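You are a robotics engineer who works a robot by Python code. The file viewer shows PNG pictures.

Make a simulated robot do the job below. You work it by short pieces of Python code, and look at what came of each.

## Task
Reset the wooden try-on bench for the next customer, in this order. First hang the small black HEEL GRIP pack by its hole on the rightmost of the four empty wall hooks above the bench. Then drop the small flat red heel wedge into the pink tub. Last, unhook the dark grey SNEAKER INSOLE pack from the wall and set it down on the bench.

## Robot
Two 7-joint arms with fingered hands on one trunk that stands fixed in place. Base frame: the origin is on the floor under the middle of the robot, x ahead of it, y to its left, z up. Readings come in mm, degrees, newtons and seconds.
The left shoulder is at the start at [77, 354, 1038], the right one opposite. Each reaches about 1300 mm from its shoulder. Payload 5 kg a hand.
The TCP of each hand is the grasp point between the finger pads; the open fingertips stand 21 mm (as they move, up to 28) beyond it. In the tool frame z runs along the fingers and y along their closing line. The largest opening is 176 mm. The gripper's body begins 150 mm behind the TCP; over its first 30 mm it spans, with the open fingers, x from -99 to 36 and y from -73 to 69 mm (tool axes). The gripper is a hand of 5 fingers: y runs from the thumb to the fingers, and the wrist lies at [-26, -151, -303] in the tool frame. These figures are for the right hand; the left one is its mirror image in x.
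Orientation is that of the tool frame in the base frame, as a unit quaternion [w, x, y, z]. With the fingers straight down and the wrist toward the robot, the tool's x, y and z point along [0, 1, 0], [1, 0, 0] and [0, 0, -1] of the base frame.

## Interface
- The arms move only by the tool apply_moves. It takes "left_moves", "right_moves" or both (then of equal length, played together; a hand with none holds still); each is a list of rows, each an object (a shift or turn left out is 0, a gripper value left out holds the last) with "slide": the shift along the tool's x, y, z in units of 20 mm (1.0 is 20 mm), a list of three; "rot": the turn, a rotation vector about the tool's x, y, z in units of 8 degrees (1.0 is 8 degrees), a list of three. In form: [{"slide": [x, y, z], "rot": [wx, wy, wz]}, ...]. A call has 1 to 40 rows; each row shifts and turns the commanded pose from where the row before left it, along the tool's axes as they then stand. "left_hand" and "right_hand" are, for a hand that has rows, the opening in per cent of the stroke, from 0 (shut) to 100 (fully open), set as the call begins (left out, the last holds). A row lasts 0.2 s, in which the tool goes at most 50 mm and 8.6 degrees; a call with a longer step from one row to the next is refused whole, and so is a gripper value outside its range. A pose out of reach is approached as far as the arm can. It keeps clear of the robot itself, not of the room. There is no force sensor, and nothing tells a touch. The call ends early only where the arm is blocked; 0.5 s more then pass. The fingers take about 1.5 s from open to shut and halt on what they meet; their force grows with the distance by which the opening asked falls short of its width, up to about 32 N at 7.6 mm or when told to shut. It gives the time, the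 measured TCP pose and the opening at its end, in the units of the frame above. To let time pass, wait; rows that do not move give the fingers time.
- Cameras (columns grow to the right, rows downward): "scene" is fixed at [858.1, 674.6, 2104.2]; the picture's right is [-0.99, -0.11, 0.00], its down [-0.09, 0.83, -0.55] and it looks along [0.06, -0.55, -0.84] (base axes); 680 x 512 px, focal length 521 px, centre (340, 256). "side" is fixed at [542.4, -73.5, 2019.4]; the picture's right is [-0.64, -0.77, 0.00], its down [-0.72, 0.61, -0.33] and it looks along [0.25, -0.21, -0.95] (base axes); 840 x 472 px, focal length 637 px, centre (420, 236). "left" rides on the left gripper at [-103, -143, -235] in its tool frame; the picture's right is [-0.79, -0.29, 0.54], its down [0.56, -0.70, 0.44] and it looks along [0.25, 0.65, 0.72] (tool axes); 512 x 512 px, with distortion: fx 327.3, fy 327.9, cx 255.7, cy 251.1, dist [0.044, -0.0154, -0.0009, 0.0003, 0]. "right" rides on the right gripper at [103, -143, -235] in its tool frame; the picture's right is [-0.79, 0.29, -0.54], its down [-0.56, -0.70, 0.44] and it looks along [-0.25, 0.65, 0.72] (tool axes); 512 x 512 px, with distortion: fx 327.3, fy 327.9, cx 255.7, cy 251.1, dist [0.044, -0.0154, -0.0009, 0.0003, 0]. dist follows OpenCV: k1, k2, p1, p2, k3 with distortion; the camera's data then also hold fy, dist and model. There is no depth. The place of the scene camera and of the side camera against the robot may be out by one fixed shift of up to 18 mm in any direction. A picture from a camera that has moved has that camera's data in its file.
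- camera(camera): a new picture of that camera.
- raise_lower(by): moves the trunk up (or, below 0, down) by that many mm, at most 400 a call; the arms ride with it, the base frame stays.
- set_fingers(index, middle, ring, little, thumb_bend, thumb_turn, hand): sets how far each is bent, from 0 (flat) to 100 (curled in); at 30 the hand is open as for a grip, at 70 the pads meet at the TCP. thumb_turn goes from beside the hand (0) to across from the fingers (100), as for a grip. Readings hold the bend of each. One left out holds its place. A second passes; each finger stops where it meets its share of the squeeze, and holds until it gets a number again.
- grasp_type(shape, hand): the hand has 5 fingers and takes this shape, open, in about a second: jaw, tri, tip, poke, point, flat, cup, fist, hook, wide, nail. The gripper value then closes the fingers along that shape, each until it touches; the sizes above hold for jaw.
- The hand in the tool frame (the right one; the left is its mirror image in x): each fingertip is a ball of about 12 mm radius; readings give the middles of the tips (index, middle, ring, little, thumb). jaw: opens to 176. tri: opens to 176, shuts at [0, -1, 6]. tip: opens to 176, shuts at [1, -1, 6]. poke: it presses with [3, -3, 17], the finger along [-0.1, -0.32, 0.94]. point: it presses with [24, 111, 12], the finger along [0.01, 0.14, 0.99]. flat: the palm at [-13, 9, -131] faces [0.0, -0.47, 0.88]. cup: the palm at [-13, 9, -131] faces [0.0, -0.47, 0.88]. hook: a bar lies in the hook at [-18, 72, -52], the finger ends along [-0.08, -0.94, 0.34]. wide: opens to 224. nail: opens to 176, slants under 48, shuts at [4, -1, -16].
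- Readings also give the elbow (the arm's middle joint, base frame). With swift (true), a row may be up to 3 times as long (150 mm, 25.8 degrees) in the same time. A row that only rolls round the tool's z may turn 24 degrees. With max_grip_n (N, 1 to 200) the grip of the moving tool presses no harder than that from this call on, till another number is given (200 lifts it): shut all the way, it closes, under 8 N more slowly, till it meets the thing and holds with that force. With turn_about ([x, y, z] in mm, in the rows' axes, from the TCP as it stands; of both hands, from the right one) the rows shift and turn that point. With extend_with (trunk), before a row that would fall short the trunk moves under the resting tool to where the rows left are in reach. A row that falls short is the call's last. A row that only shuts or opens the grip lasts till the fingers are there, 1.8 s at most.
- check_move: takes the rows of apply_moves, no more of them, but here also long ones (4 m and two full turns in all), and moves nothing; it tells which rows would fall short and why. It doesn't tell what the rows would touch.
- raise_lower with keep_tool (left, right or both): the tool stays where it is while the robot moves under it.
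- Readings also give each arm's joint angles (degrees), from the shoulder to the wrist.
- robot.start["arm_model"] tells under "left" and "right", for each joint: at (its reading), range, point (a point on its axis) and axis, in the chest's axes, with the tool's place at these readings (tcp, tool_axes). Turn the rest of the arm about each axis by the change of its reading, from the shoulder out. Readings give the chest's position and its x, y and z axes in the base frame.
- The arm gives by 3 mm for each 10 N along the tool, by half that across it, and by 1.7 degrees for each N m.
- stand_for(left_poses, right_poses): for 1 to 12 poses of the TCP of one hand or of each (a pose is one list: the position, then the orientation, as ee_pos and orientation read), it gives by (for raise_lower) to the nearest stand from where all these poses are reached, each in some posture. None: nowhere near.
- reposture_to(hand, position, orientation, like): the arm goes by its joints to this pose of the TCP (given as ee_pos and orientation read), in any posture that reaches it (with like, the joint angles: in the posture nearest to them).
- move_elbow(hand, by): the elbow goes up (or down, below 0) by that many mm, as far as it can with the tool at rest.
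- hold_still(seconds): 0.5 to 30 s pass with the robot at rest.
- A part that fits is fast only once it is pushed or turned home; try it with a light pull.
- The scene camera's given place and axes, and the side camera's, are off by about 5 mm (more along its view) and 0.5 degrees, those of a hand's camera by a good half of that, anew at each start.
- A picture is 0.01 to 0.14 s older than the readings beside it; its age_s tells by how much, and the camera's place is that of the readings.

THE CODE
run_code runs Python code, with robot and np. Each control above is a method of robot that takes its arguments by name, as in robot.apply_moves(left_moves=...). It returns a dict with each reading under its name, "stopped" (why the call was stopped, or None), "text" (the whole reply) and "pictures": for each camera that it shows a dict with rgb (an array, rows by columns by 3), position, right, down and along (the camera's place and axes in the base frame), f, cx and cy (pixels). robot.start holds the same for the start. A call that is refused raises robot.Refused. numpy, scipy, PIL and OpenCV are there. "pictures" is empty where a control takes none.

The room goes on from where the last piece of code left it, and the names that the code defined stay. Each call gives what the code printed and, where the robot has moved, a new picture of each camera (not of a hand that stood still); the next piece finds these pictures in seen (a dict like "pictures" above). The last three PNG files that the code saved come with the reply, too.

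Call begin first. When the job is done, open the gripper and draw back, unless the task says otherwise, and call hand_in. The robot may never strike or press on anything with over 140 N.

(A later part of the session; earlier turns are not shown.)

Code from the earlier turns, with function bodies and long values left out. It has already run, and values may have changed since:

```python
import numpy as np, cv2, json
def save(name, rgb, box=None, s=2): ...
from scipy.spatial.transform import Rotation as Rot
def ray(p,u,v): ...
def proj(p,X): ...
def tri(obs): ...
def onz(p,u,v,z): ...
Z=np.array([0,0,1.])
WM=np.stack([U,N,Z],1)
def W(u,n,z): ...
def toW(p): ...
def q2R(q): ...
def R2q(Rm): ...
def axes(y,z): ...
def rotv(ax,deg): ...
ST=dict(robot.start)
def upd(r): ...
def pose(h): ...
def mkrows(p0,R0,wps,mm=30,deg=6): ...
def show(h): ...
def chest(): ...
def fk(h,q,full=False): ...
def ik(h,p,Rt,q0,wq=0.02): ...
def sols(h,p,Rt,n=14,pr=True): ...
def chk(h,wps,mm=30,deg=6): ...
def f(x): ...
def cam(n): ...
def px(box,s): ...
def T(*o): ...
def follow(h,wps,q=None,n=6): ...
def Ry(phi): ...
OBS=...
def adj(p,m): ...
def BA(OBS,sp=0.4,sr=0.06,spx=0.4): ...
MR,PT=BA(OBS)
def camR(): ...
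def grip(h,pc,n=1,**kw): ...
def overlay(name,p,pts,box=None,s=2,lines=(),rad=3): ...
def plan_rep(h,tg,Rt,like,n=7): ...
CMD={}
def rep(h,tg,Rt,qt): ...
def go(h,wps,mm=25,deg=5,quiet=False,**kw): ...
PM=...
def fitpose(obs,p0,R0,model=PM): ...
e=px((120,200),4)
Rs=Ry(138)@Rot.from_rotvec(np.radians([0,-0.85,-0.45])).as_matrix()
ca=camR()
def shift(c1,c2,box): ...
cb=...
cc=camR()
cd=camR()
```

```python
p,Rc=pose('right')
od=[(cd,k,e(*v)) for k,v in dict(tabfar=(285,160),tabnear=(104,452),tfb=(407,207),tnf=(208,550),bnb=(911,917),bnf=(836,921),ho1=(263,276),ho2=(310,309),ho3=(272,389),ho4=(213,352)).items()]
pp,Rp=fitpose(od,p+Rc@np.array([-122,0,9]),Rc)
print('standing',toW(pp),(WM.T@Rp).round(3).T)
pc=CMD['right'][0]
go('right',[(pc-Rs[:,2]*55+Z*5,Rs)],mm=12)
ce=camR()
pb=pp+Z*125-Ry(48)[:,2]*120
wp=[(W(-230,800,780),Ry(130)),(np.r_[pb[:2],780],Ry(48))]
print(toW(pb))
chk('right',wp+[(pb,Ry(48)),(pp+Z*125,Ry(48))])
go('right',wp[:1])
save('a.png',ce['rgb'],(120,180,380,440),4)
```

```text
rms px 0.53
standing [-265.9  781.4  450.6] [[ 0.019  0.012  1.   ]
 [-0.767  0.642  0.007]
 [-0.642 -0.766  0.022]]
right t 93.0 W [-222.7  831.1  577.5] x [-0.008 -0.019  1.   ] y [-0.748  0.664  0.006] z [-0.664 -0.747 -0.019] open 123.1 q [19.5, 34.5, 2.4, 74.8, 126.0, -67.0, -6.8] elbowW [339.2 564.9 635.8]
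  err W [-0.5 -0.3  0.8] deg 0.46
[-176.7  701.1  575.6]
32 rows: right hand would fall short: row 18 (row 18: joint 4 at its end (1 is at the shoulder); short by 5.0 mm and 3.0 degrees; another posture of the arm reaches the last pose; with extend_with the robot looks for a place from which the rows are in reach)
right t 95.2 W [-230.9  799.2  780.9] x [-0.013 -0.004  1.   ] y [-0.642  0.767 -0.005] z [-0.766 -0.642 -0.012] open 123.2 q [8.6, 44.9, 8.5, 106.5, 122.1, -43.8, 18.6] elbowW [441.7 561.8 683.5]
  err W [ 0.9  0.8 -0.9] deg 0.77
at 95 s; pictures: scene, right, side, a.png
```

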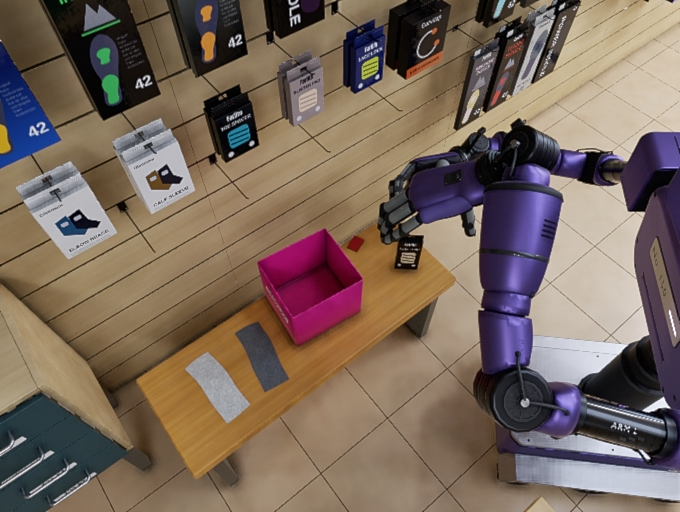

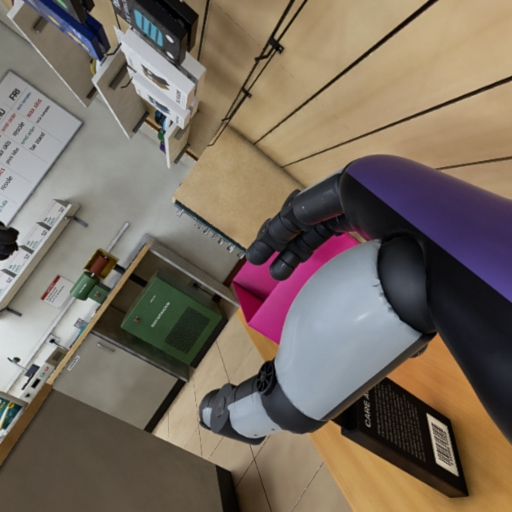

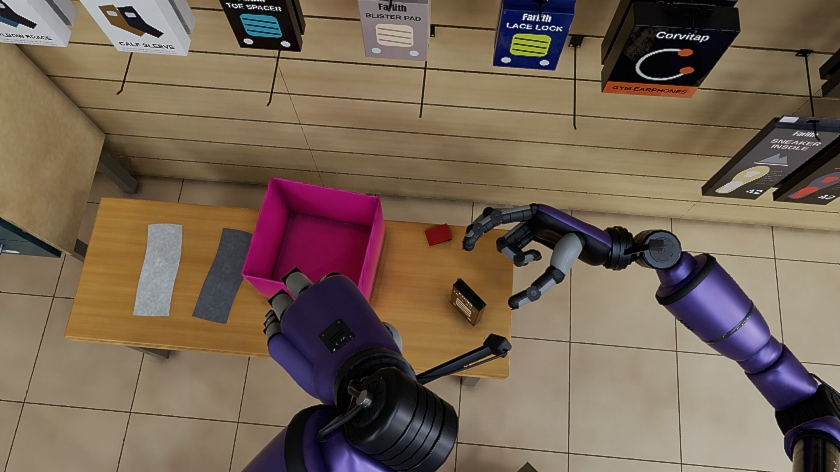

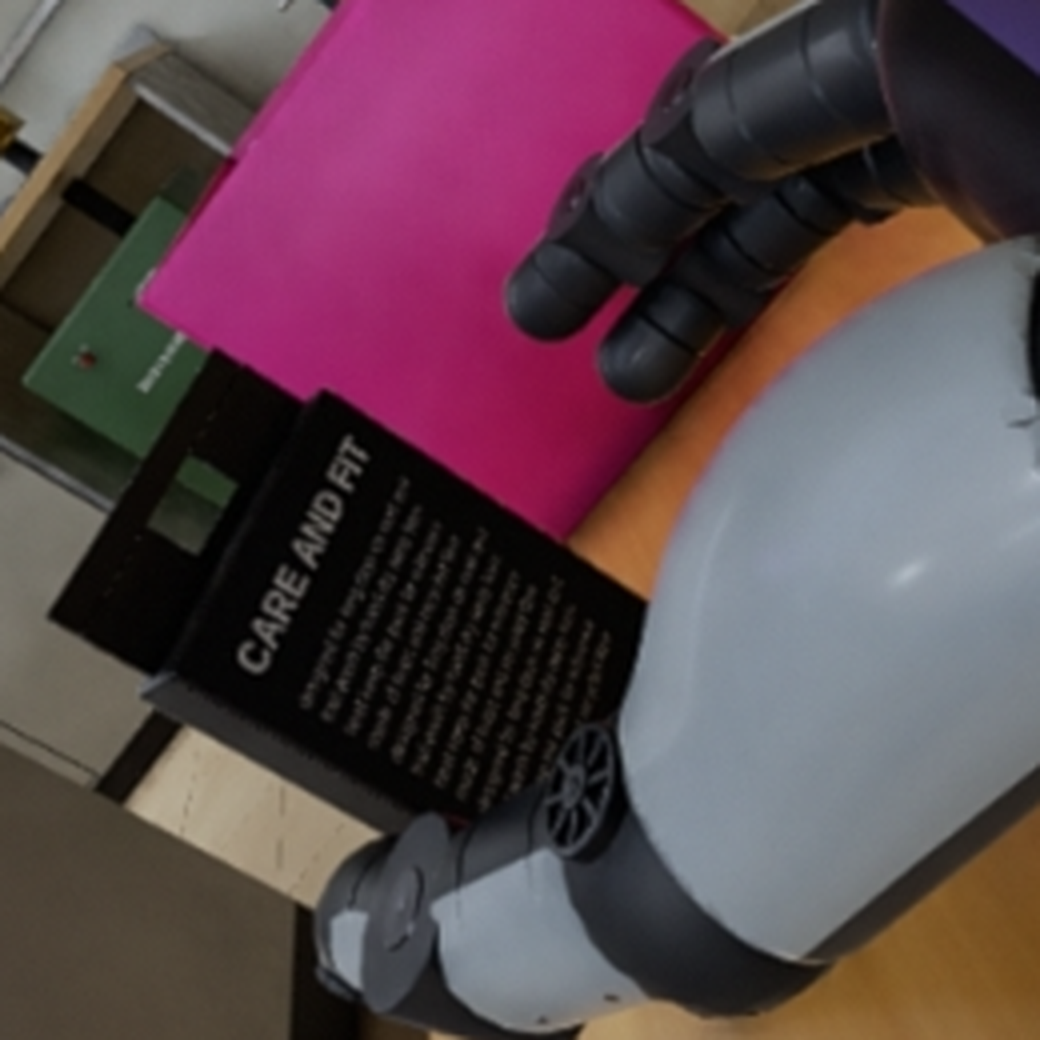

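```python
Rr=Ry(49)
pb=pp+Z*125-Rr[:,2]*80
wp=[(W(-290,810,780),Rr),(np.r_[pb[:2],720],Rr)]
r=chk('right',wp+[(pb,Rr),(pp+Z*125,Rr)])
if 'every row' in r['text']:
    go('right',wp[:1])
```

```text
27 rows: every row is in reach
right t 99.3 W [-290.2  809.2  778.2] x [-0.005 -0.001  1.   ] y [0.654 0.756 0.004] z [-0.756  0.654 -0.003] open 123.5 q [24.2, 30.7, -41.1, 128.7, 123.2, 88.1, -22.4] elbowW [281.8 551.  610.6]
  err W [0.2 0.8 1.8] deg 0.32
at 99 s; pictures: scene, right, side
```

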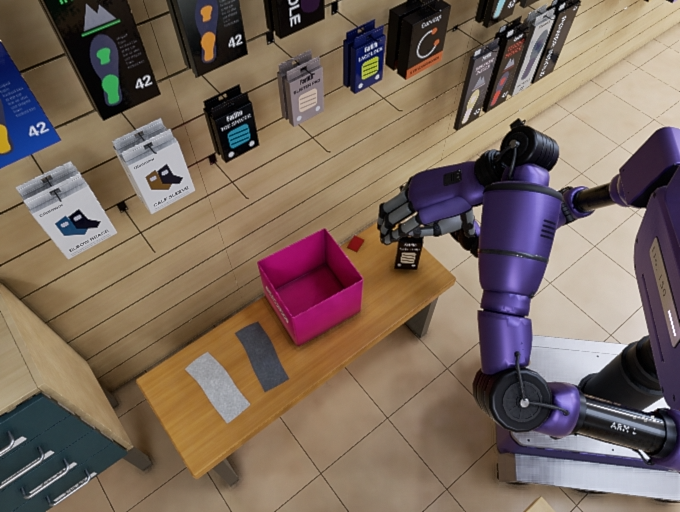

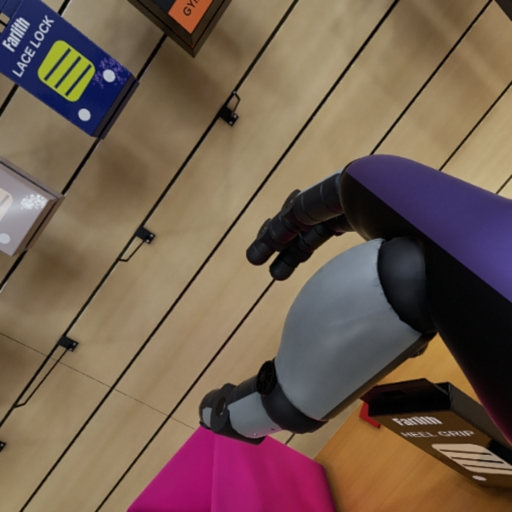

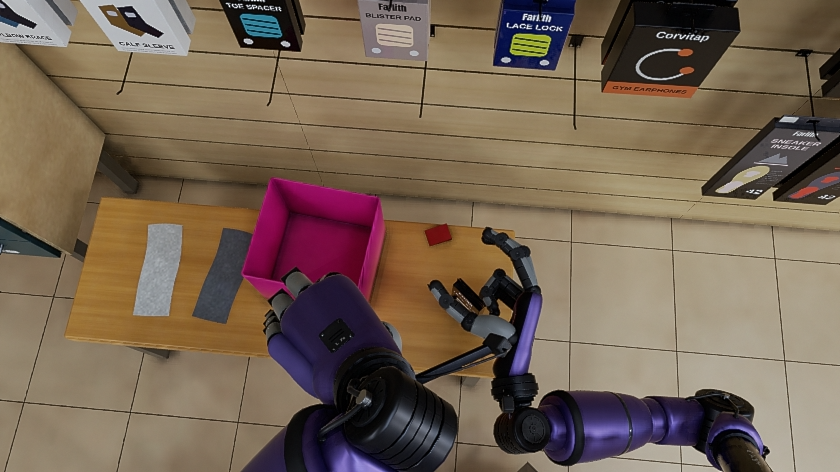

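```python
h5=cam('right')
go('right',[(np.r_[(pb+Rr[:,2]*15)[:2],765],Rr),(pb,Rr)],mm=20)
cf=camR()
PK=lambda pp,Rp:np.array([pp+Rp@np.array(v) for v in PM.values()])
overlay('a.png',cf,PK(pp,Rp),(110,200,370,460),4)
```

```text
right t 102.9 W [-205.   728.1  575.8] x [ 0.005 -0.009  1.   ] y [0.651 0.759 0.003] z [-0.759  0.651  0.01 ] open 123.5 q [8.1, 33.8, -49.1, 117.1, 105.9, 87.2, 3.3] elbowW [386.4 474.6 606.3]
  err W [-0.5  0.8 -0.2] deg 0.7
at 103 s; pictures: scene, right, side, a.png
```

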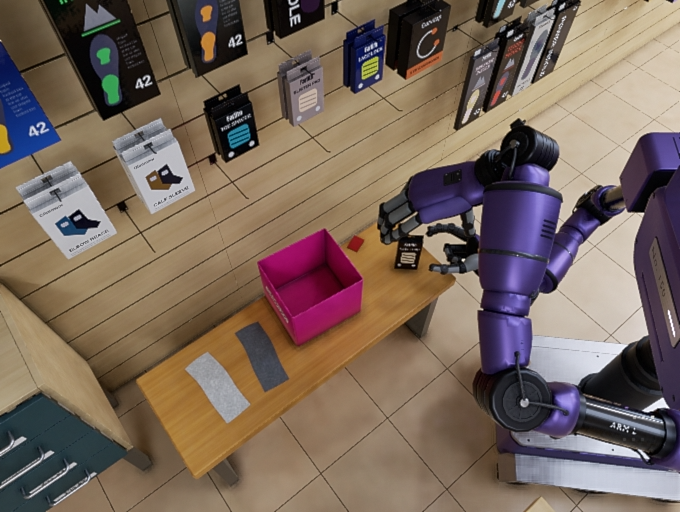

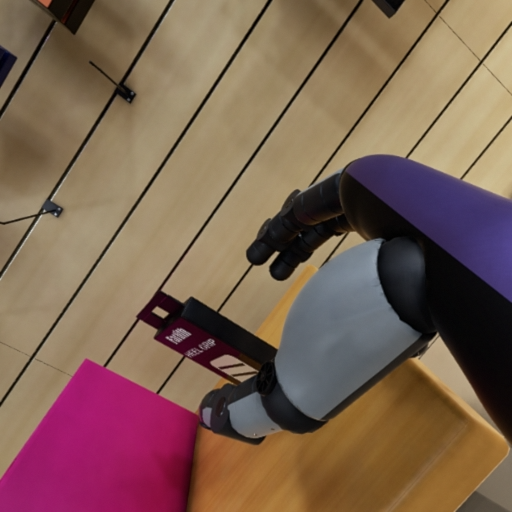

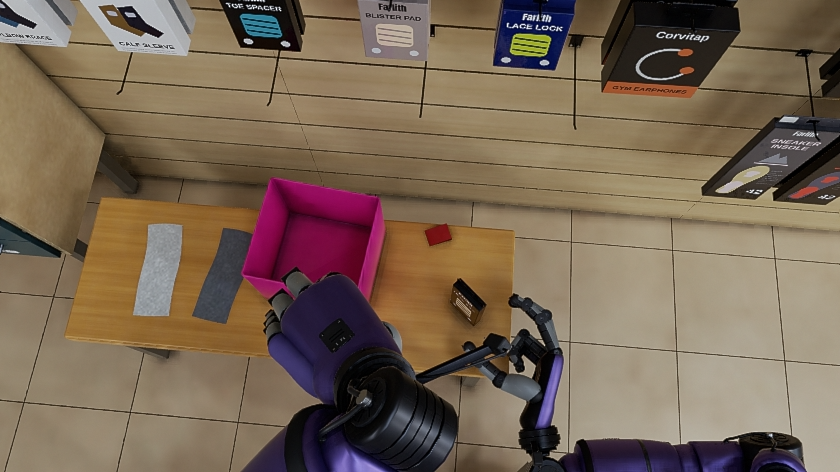

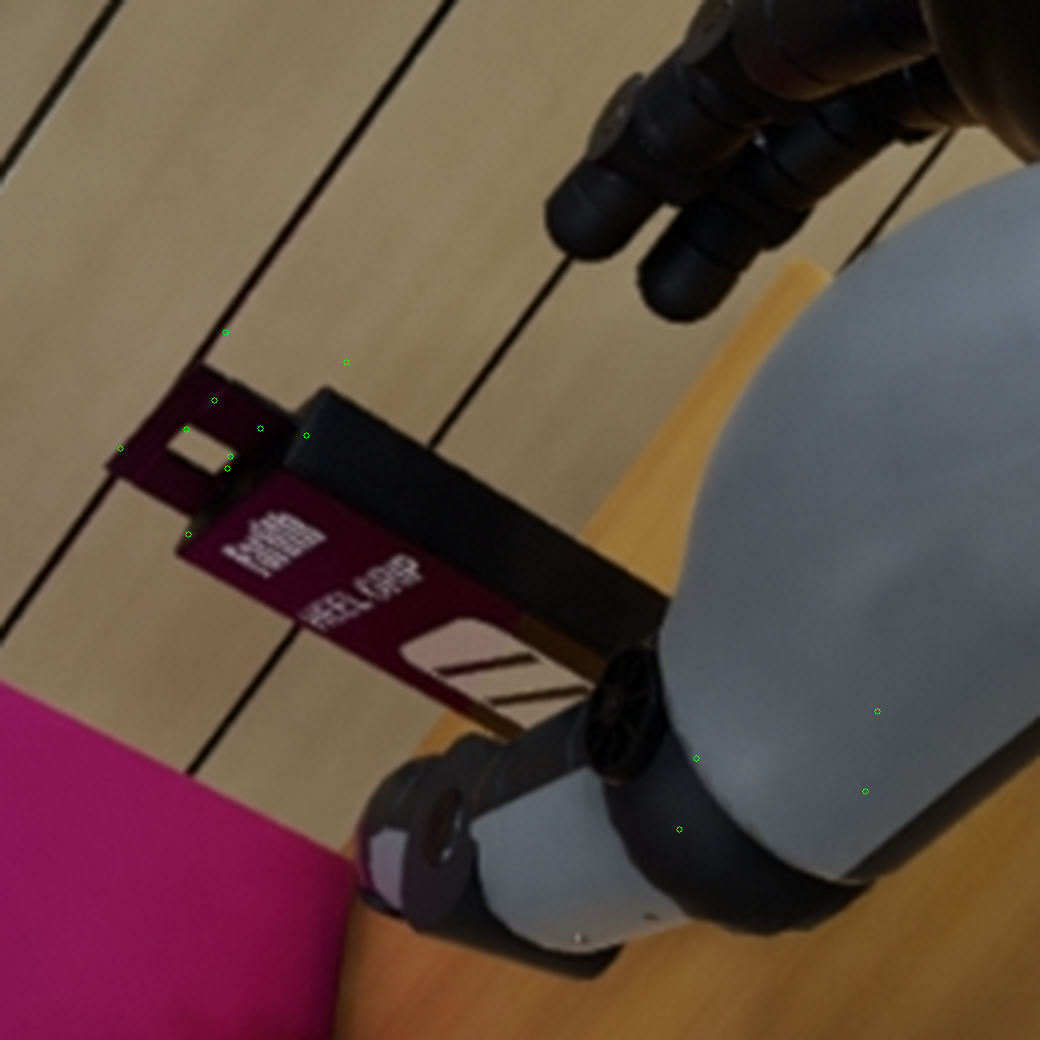

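```python
save('a.png',cf['rgb'],(75,45,150,120),12)
save('b.png',h5['rgb'],(200,75,260,135),14)
save('c.png',cf['rgb'],(125,275,225,365),10)
```

```text
at 103 s; pictures: a.png, b.png, c.png
```

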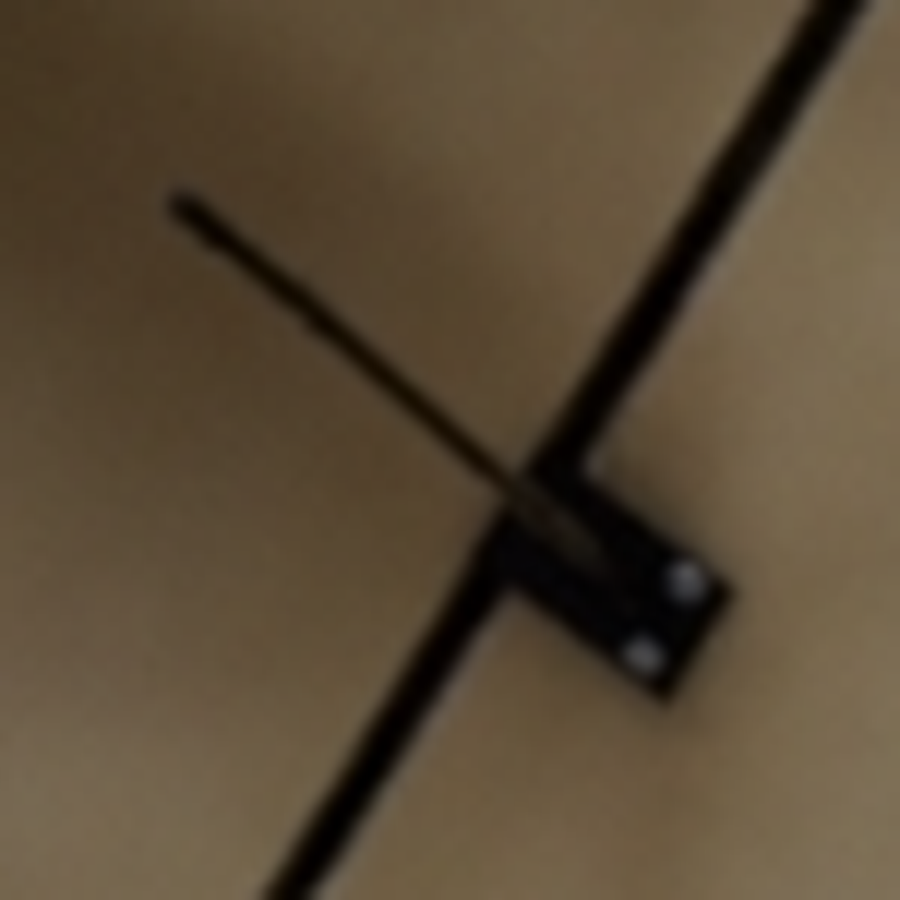

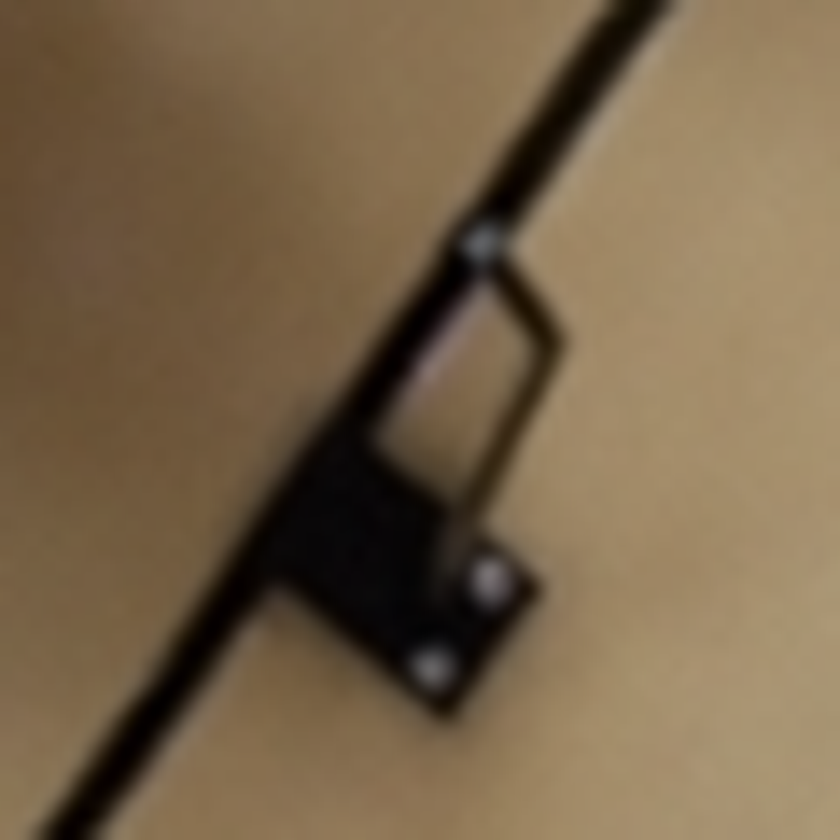

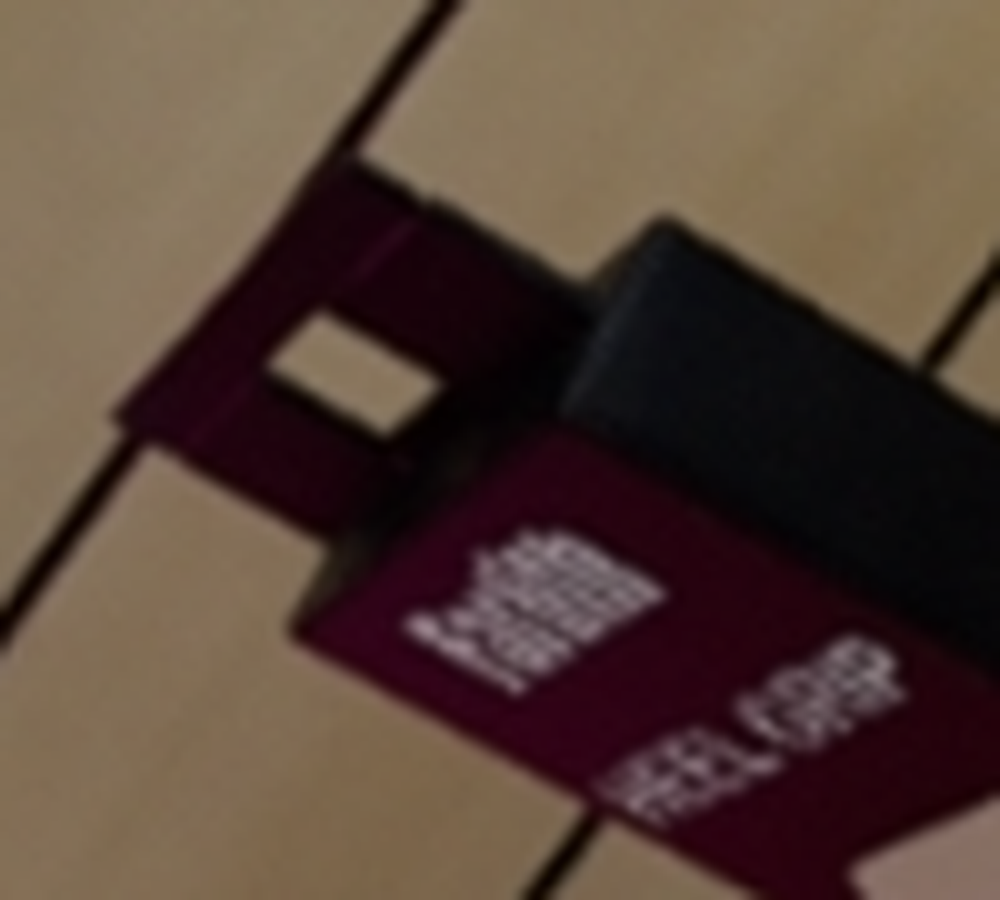

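```python
MR0=MR.copy()
raw=lambda c:adj(c,-MR0)
rcd,rce,rcf=raw(cd),raw(ce),raw(cf)
m1=px((75,45),12);m2=px((200,75),14);m3=px((125,275),10);m4=px((120,180),4)
OBS['tip']+=[(rcf,*m1(180,203)),(h5,*m2(483,243))]
OBS['bend']+=[(h5,*m2(553,343))]
OBS['riv1']+=[(rcf,*m1(686,580)),(h5,*m2(490,578))]
OBS['riv2']+=[(rcf,*m1(644,655)),(h5,*m2(431,665))]
SD=dict(tabfar=(285,160),tabnear=(104,452),tfb=(407,207),tnf=(208,550),bnb=(911,917),bnf=(836,921),ho1=(263,276),ho2=(310,309),ho3=(272,389),ho4=(213,352))
SE=dict(tabfar=(215,346),tabnear=(48,617),tfb=(325,389),tnf=(138,697),ho1=(191,452),ho2=(237,483),ho3=(196,556),ho4=(146,524))
SF=dict(tabfar=(110,417),tabnear=(345,152),tnb=(665,212),tnf=(560,415),tff=(287,635),ho1=(265,366),ho2=(385,438),ho3=(445,385),ho4=(325,307))
for k in ('tabfar','tabnear','tnf','ho1','ho2','ho3','ho4'):
    OBS['s_'+k]=[(rcd,*e(*SD[k])),(rce,*m4(*SE[k])),(rcf,*m3(*SF[k]))]
MR,PT=BA(OBS)
for k,v in PT.items(): print(k,toW(v))
```

```text
mount [-1.26  0.09 -1.88 -0.29  0.1   0.21] sd [1.07 0.81 1.28 0.09 0.09 0.09] rms px 0.2502849712918671
view dev [0.76 0.4  0.17 0.17 0.16 0.05]
tip [-101.1 1056.5  911.8]
bend [-100.7 1070.5  901.6]
riv1 [ -93.6 1257.3  896.3]
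riv2 [-108.6 1257.5  896.5]
base [-103.6 1261.8  901.5]
l1 [-308.8  816.4  474.2]
l2 [-307.2  855.3  476.7]
l3 [-254.3  856.9  472.4]
l4 [-254.5  816.7  472.1]
tabfar [-321.5  666.   462.2]
tabnear [-240.7  665.9  461.8]
topfar [-323.   694.3  472.3]
topnear [-239.8  694.   471.4]
topnearlow [-239.2  694.3  451.8]
botfar [-321.6  868.1  473.3]
botnearlow [-240.3  868.9  450. ]
ho1 [-291.4  675.4  464. ]
ho2 [-292.5  688.6  460.6]
ho3 [-271.3  688.   458.9]
ho4 [-269.9  675.4  464. ]
s_tabfar [-298.5  808.8  652.8]
s_tabnear [-237.6  754.9  652.8]
s_tnf [-244.4  745.1  624.1]
s_ho1 [-275.5  789.6  644.1]
s_ho2 [-275.7  789.1  630.6]
s_ho3 [-260.6  774.3  630.2]
s_ho4 [-260.1  774.7  644.5]
at 103 s; pictures: none, as the robot has not moved
```

```python
Rr=Ry(48.5);pc0=W(-268.05,781.85,450)
Rp=np.stack([Z,Rr[:,2],-Rr[:,1]],1);pp=pc0
pg=pc0+Z*124-Rr[:,2]*11+Rr[:,1]*0.7
grip('right',40)
go('right',[(pg-Rr[:,2]*60,Rr),(pg,Rr)],mm=10)
cg=camR()
overlay('a.png',cg,PK(pp,Rp),(130,200,370,440),4)
save('b.png',cam('side')['rgb'],(420,240,560,380),7)
```

```text
open 70.1 [[14.5, 46.2, 7.1], [-15.1, 46.6, 6.9], [-43.6, -13.5, -97.4], [-64.2, -14.4, -108.1], [-0.2, -49.2, 4.5]] [54.0, 54.0, 95.0, 96.0, 54.0, 100.0]
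right t 106.5 W [-257.8  775.1  573.7] x [ 0.    -0.002  1.   ] y [0.661 0.751 0.001] z [-0.751  0.661  0.001] open 70.1 q [14.5, 30.5, -47.6, 111.7, 110.3, 84.4, 1.3] elbowW [334.2 492.6 595.6]
  err W [-1.5 -0.   0.3] deg 0.19
at 106 s; pictures: scene, right, side, a.png, b.png
```

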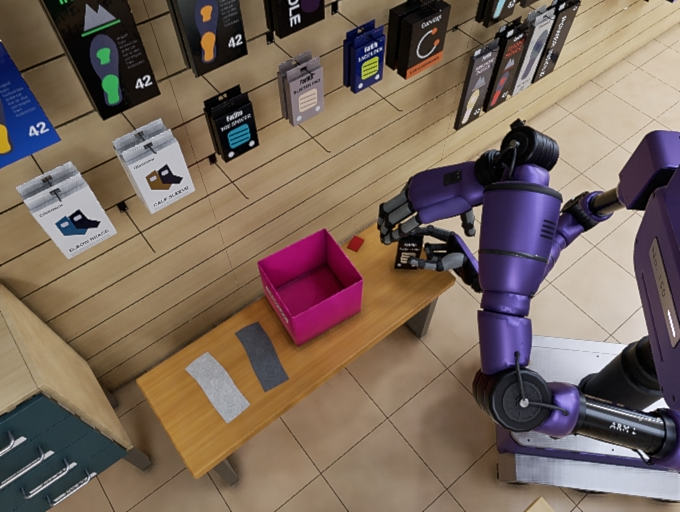

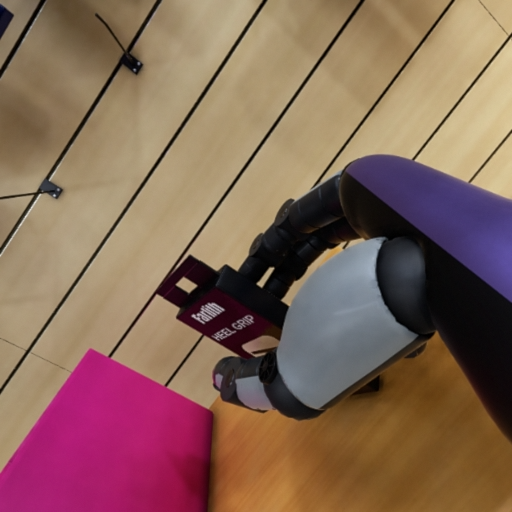

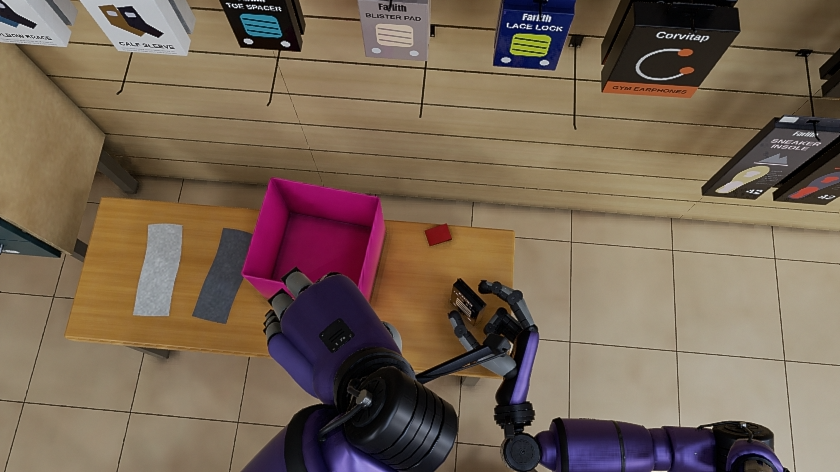

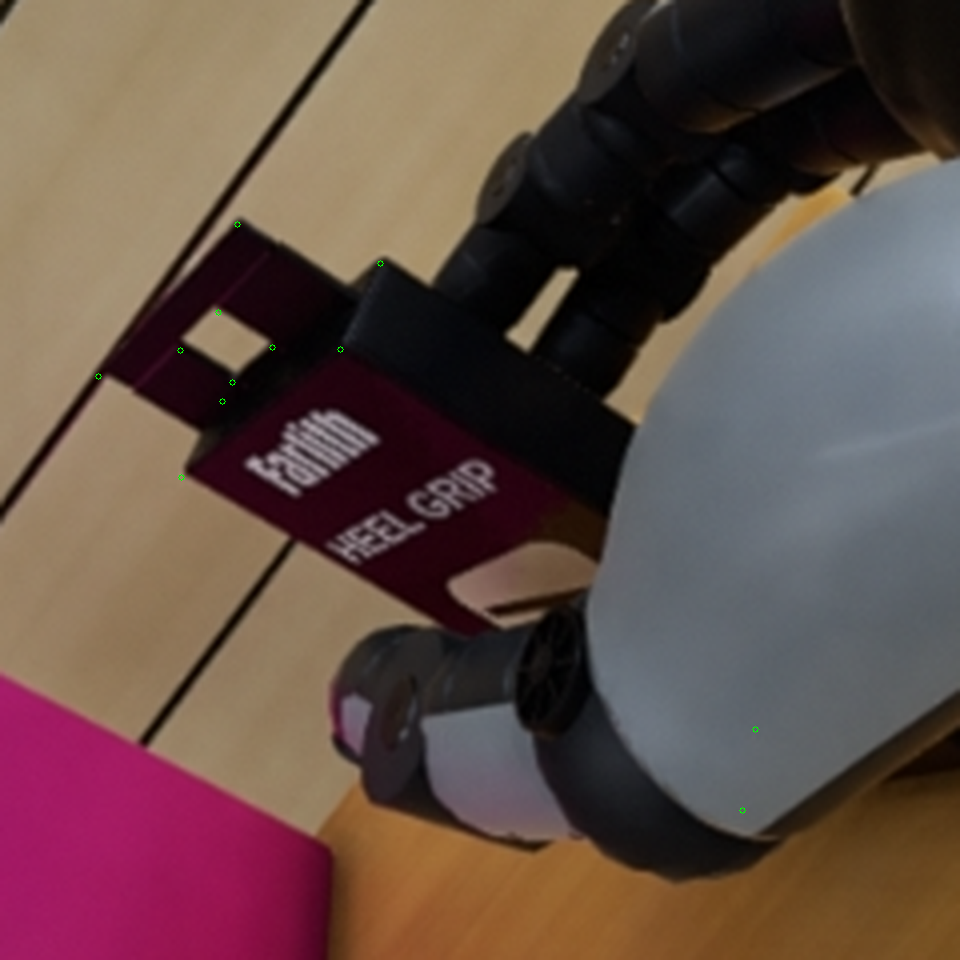

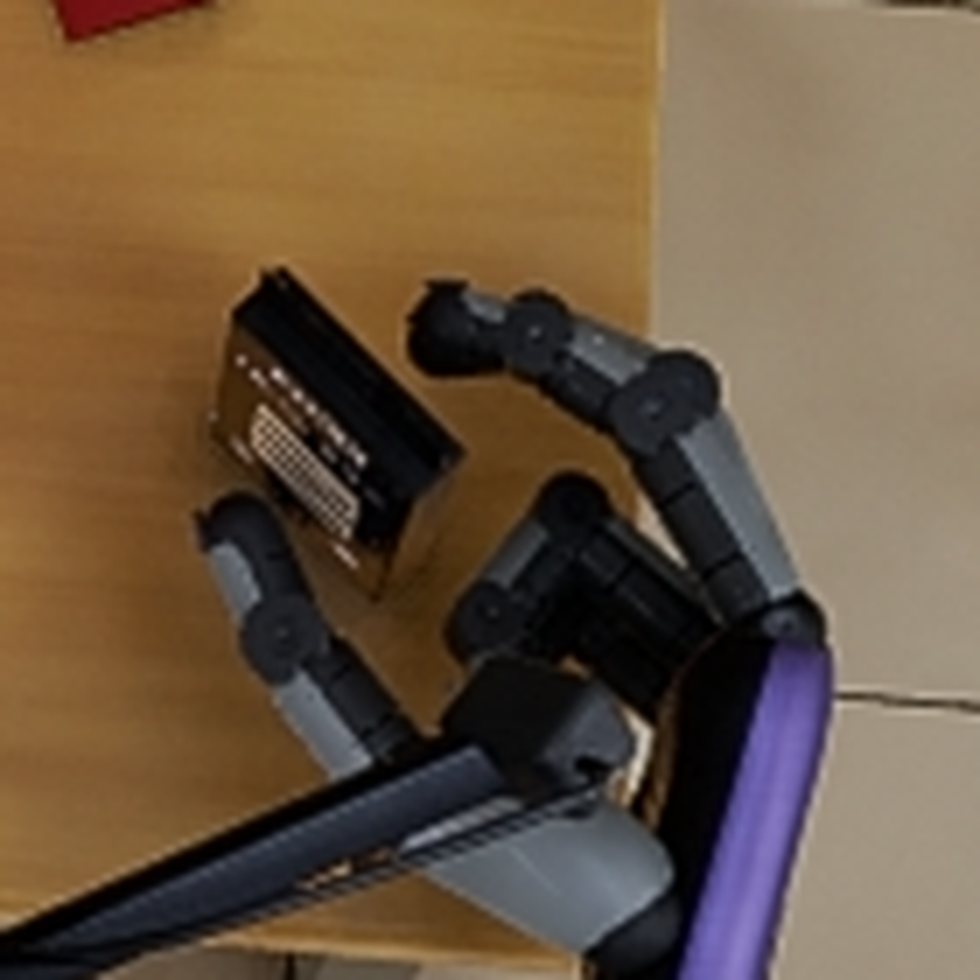

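```python
go('right',[(pg+Rr[:,1]*0.8,Rr)],mm=2)
grip('right',22)
grip('right',0,max_grip_n=5)
grip('right',0,n=2,max_grip_n=16)
ch=camR()
overlay('a.png',ch,PK(pp,Rp),(130,200,370,440),4)
save('b.png',cam('side')['rgb'],(420,240,560,380),7)
```

```text
right t 106.8 W [-257.8  775.3  573.4] x [-0.002 -0.     1.   ] y [0.659 0.753 0.001] z [-0.753  0.659 -0.001] open 70.1 q [14.5, 30.6, -47.5, 111.8, 110.4, 84.4, 1.2] elbowW [333.8 495.1 594. ]
  err W [-1.   0.4  0.6] deg 0.33
open 39.6 [[14.8, 31.3, 7.2], [-14.5, 30.9, 6.6], [-43.2, -12.1, -96.7], [-63.3, -14.2, -108.0], [0.0, -33.1, 5.1]] [61.0, 62.0, 95.0, 96.0, 61.0, 100.0]
open 19.6 [[14.6, 21.0, 6.5], [-14.9, 19.8, 7.2], [-43.2, -12.1, -96.7], [-62.8, -13.5, -108.8], [0.0, -27.2, 4.5]] [66.0, 66.0, 95.0, 96.0, 65.0, 100.0]
open 19.6 [[14.9, 20.2, 7.0], [-14.9, 19.8, 7.2], [-44.0, -11.3, -111.8], [-64.2, -11.1, -121.6], [-0.7, -24.8, 5.2]] [66.0, 67.0, 100.0, 100.0, 65.0, 100.0]
at 111 s; pictures: scene, right, side, a.png, b.png
```

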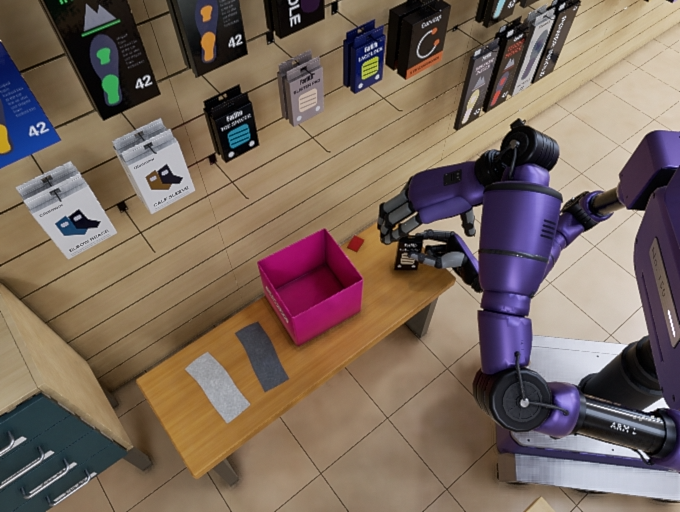

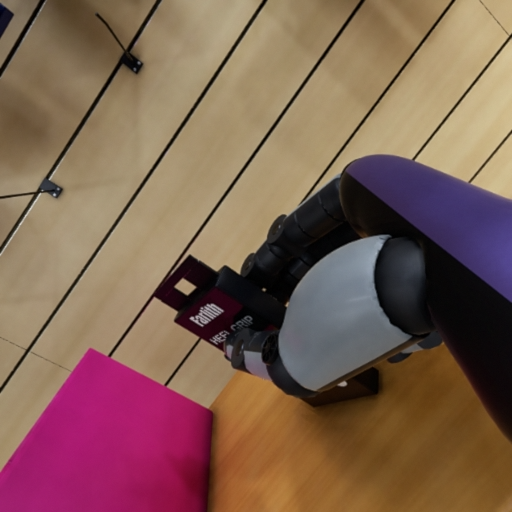

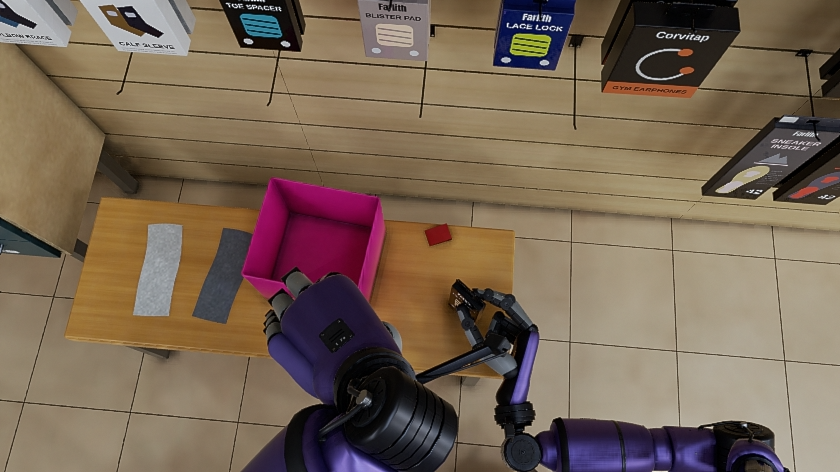

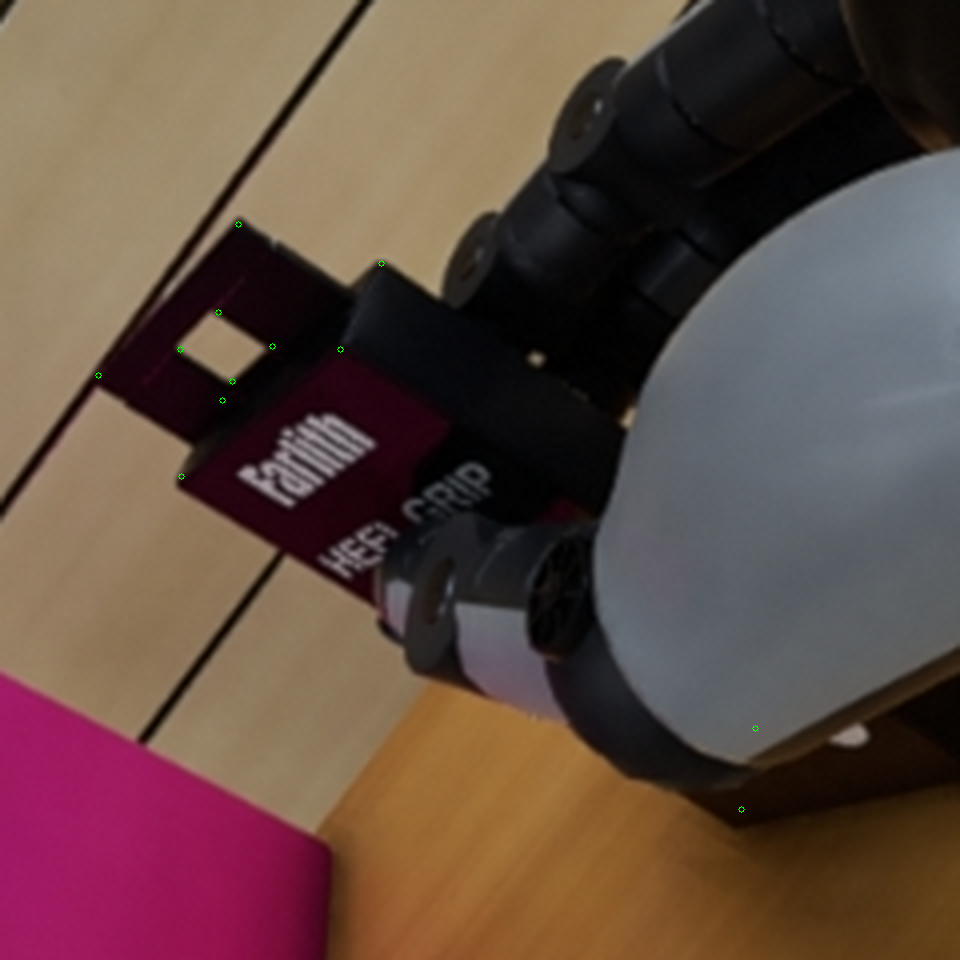

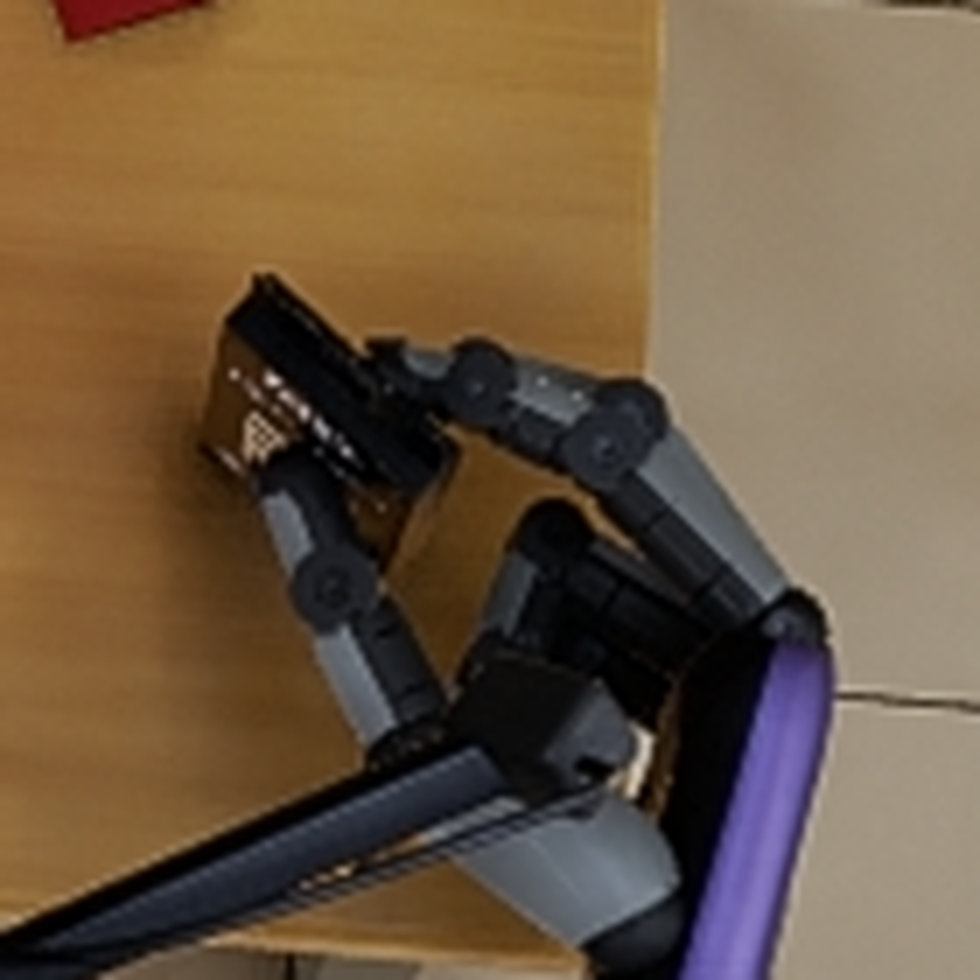

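```python
pc=CMD['right'][0]
go('right',[(pc+Z*30,Rr)],mm=10)
wp=[(W(-220,840,720),Ry(75)),(W(-90,985,848),Ry(90))]
r=chk('right',wp+[(W(-90,1130,835),Ry(90))])
if 'every row' in r['text']:
    go('right',wp,mm=20,deg=4)
    ci=camR()
    overlay('a.png',ci,np.array([PT['tip'],PT['bend'],PT['base']]),(130,100,390,420),4)
```

```text
right t 111.7 W [-259.9  773.6  603.6] x [-0.007  0.003  1.   ] y [0.66  0.752 0.003] z [-0.752  0.66  -0.007] open 19.4 q [14.5, 30.9, -46.4, 115.7, 111.8, 84.8, -2.8] elbowW [336.7 496.3 595.1]
  err W [1.1 2.1 0.4] deg 0.49
18 rows: every row is in reach
right t 116.1 W [-91.9 985.9 848. ] x [-0.008 -0.004  1.   ] y [-0.003  1.     0.004] z [-1.    -0.003 -0.008] open 19.3 q [8.5, 106.4, -37.4, 117.4, 108.1, 47.3, 74.1] elbowW [ 510.5  673.2 1154.2]
  err W [ 1.9 -0.9  0. ] deg 0.54
at 116 s; pictures: scene, right, side, a.png
```

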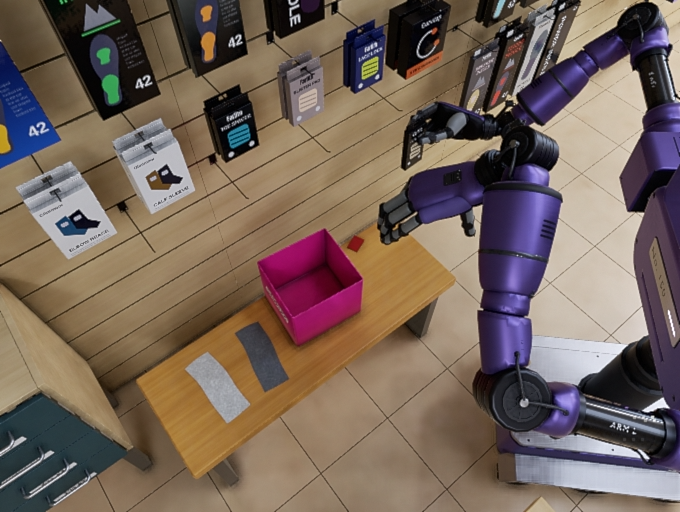

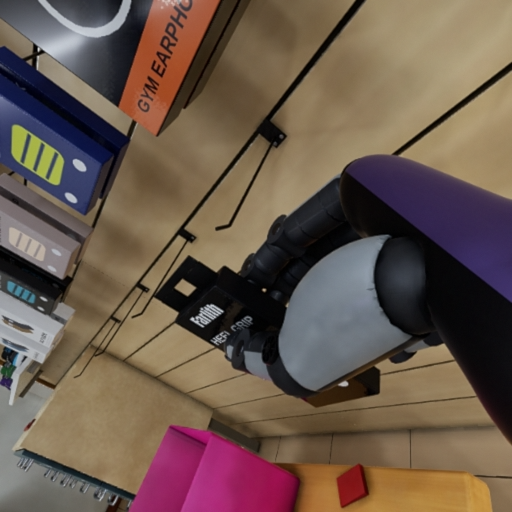

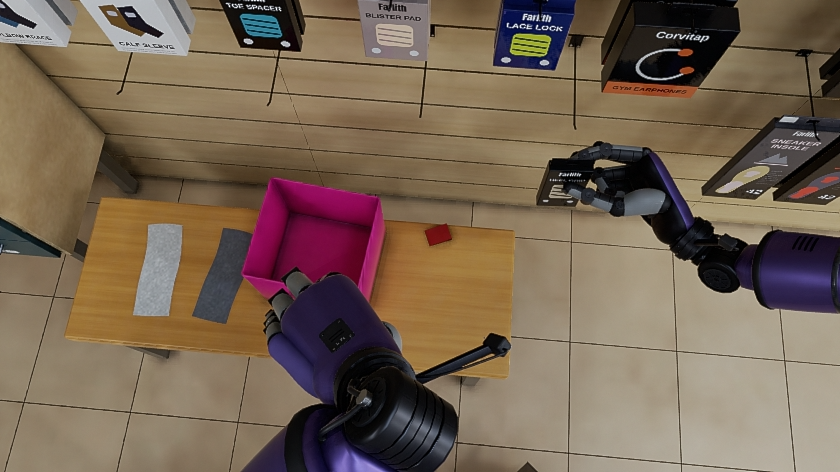

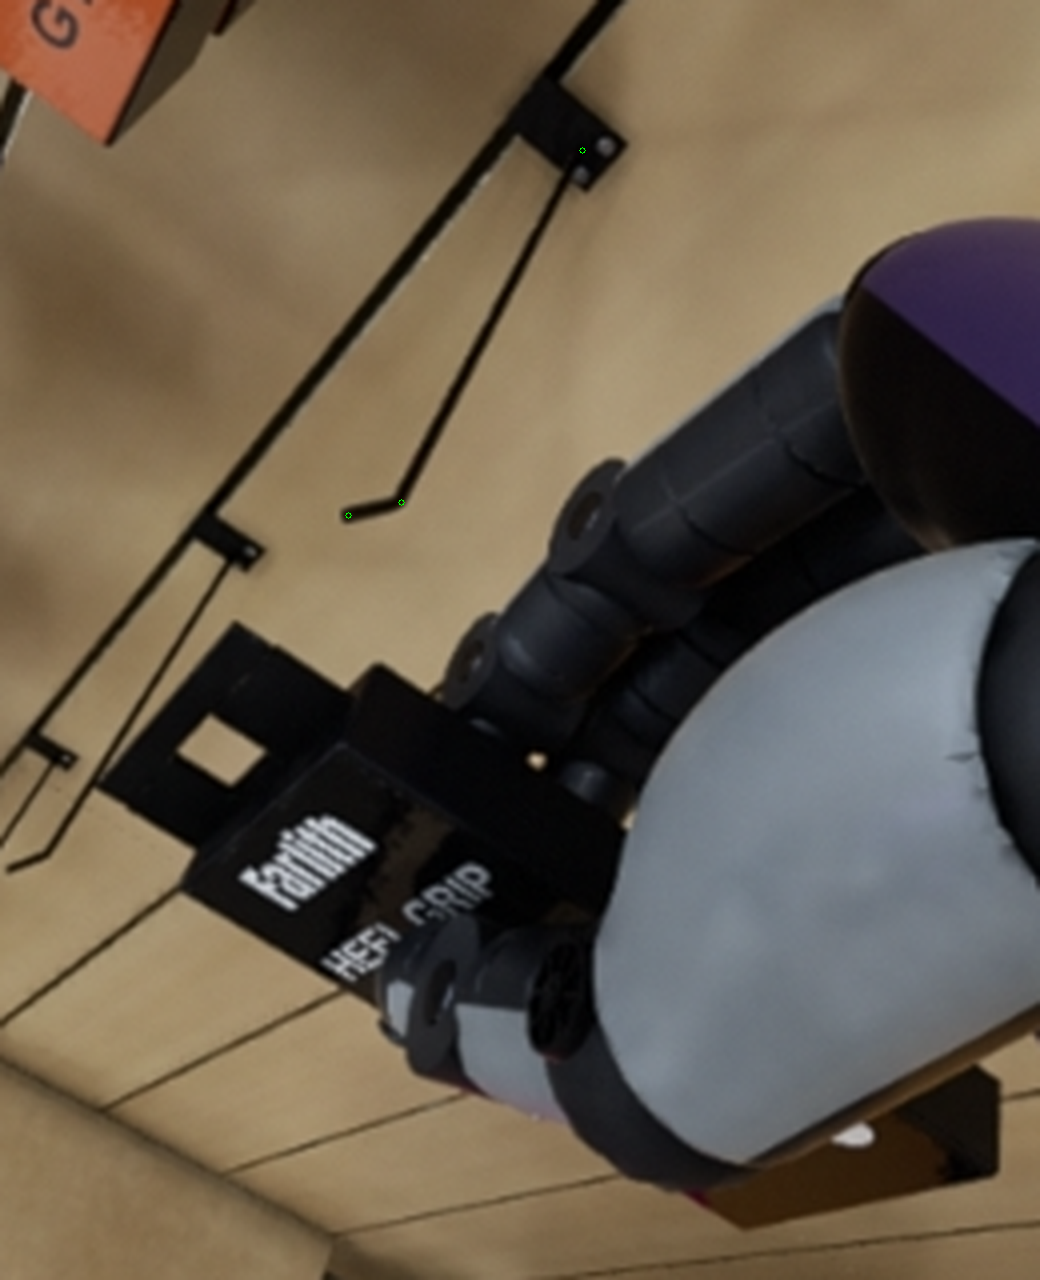

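```python
n1=px((130,100),4)
oi=[(ci,k,n1(*v)) for k,v in dict(tabnear=(236,621),tabfar=(97,786),tnb=(379,661),tff=(179,888),ho4=(212,712),ho1=(177,753),ho2=(230,786),ho3=(266,748),bnb=(1001,1080),bnf=(999,1173),bff=(742,1229)).items()]
p,Rc=pose('right')
pp,Rp=fitpose(oi,p+Rc@np.array([-124,-2,11]),np.stack([Rc[:,0],Rc[:,2],-Rc[:,1]],1))
print('pack axes W',(WM.T@Rp).T.round(3))
hole=pp+Rp@np.array([186.7,0,0]);print('hole W',toW(hole),'in tool',(Rc.T@(hole-p)).round(1))
print('plane y at tips', [(Rc.T@(pp+Rp@np.array([124,b,0])-p)).round(1) for b in (-5,0)],ST['right_fingertips'])
# hole from the ray and the plane through the finger mid point
hc=np.mean([n1(*v) for v in [(212,712),(177,753),(230,786),(266,748)]],0)
o,d=ray(ci,*hc);ft=np.array(ST['right_fingertips']);mid=p+Rc@((ft[0]+ft[1])/4+ft[4]/2)
nn=Rp[:,2];h2_=o+d*((mid-o)@nn)/(d@nn);print('hole via finger plane',toW(h2_),(Rc.T@(h2_-p)).round(1))
cs=cam('side')
overlay('a.png',cs,np.array([PT['tip'],PT['bend'],PT['base'],hole]),(520,20,660,220),6)
```

```text
rms px 0.44
pack axes W [[-0.02   0.012  1.   ]
 [-0.999 -0.039 -0.02 ]
 [ 0.039 -0.999  0.012]]
hole W [-102.6  982.5  910.5] in tool [62.6 -3.1 10.3]
plane y at tips [array([-0.1, -3.9,  4.5]), array([-0.1, -4.1,  9.5])] [[14.9, 20.2, 7.0], [-14.6, 19.7, 7.4], [-44.2, -6.2, -115.1], [-65.8, -10.0, -122.8], [-0.7, -24.8, 5.2]]
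hole via finger plane [-104.9  984.   910.4] [62.6 -1.6 12.5]
at 116 s; pictures: a.png
```

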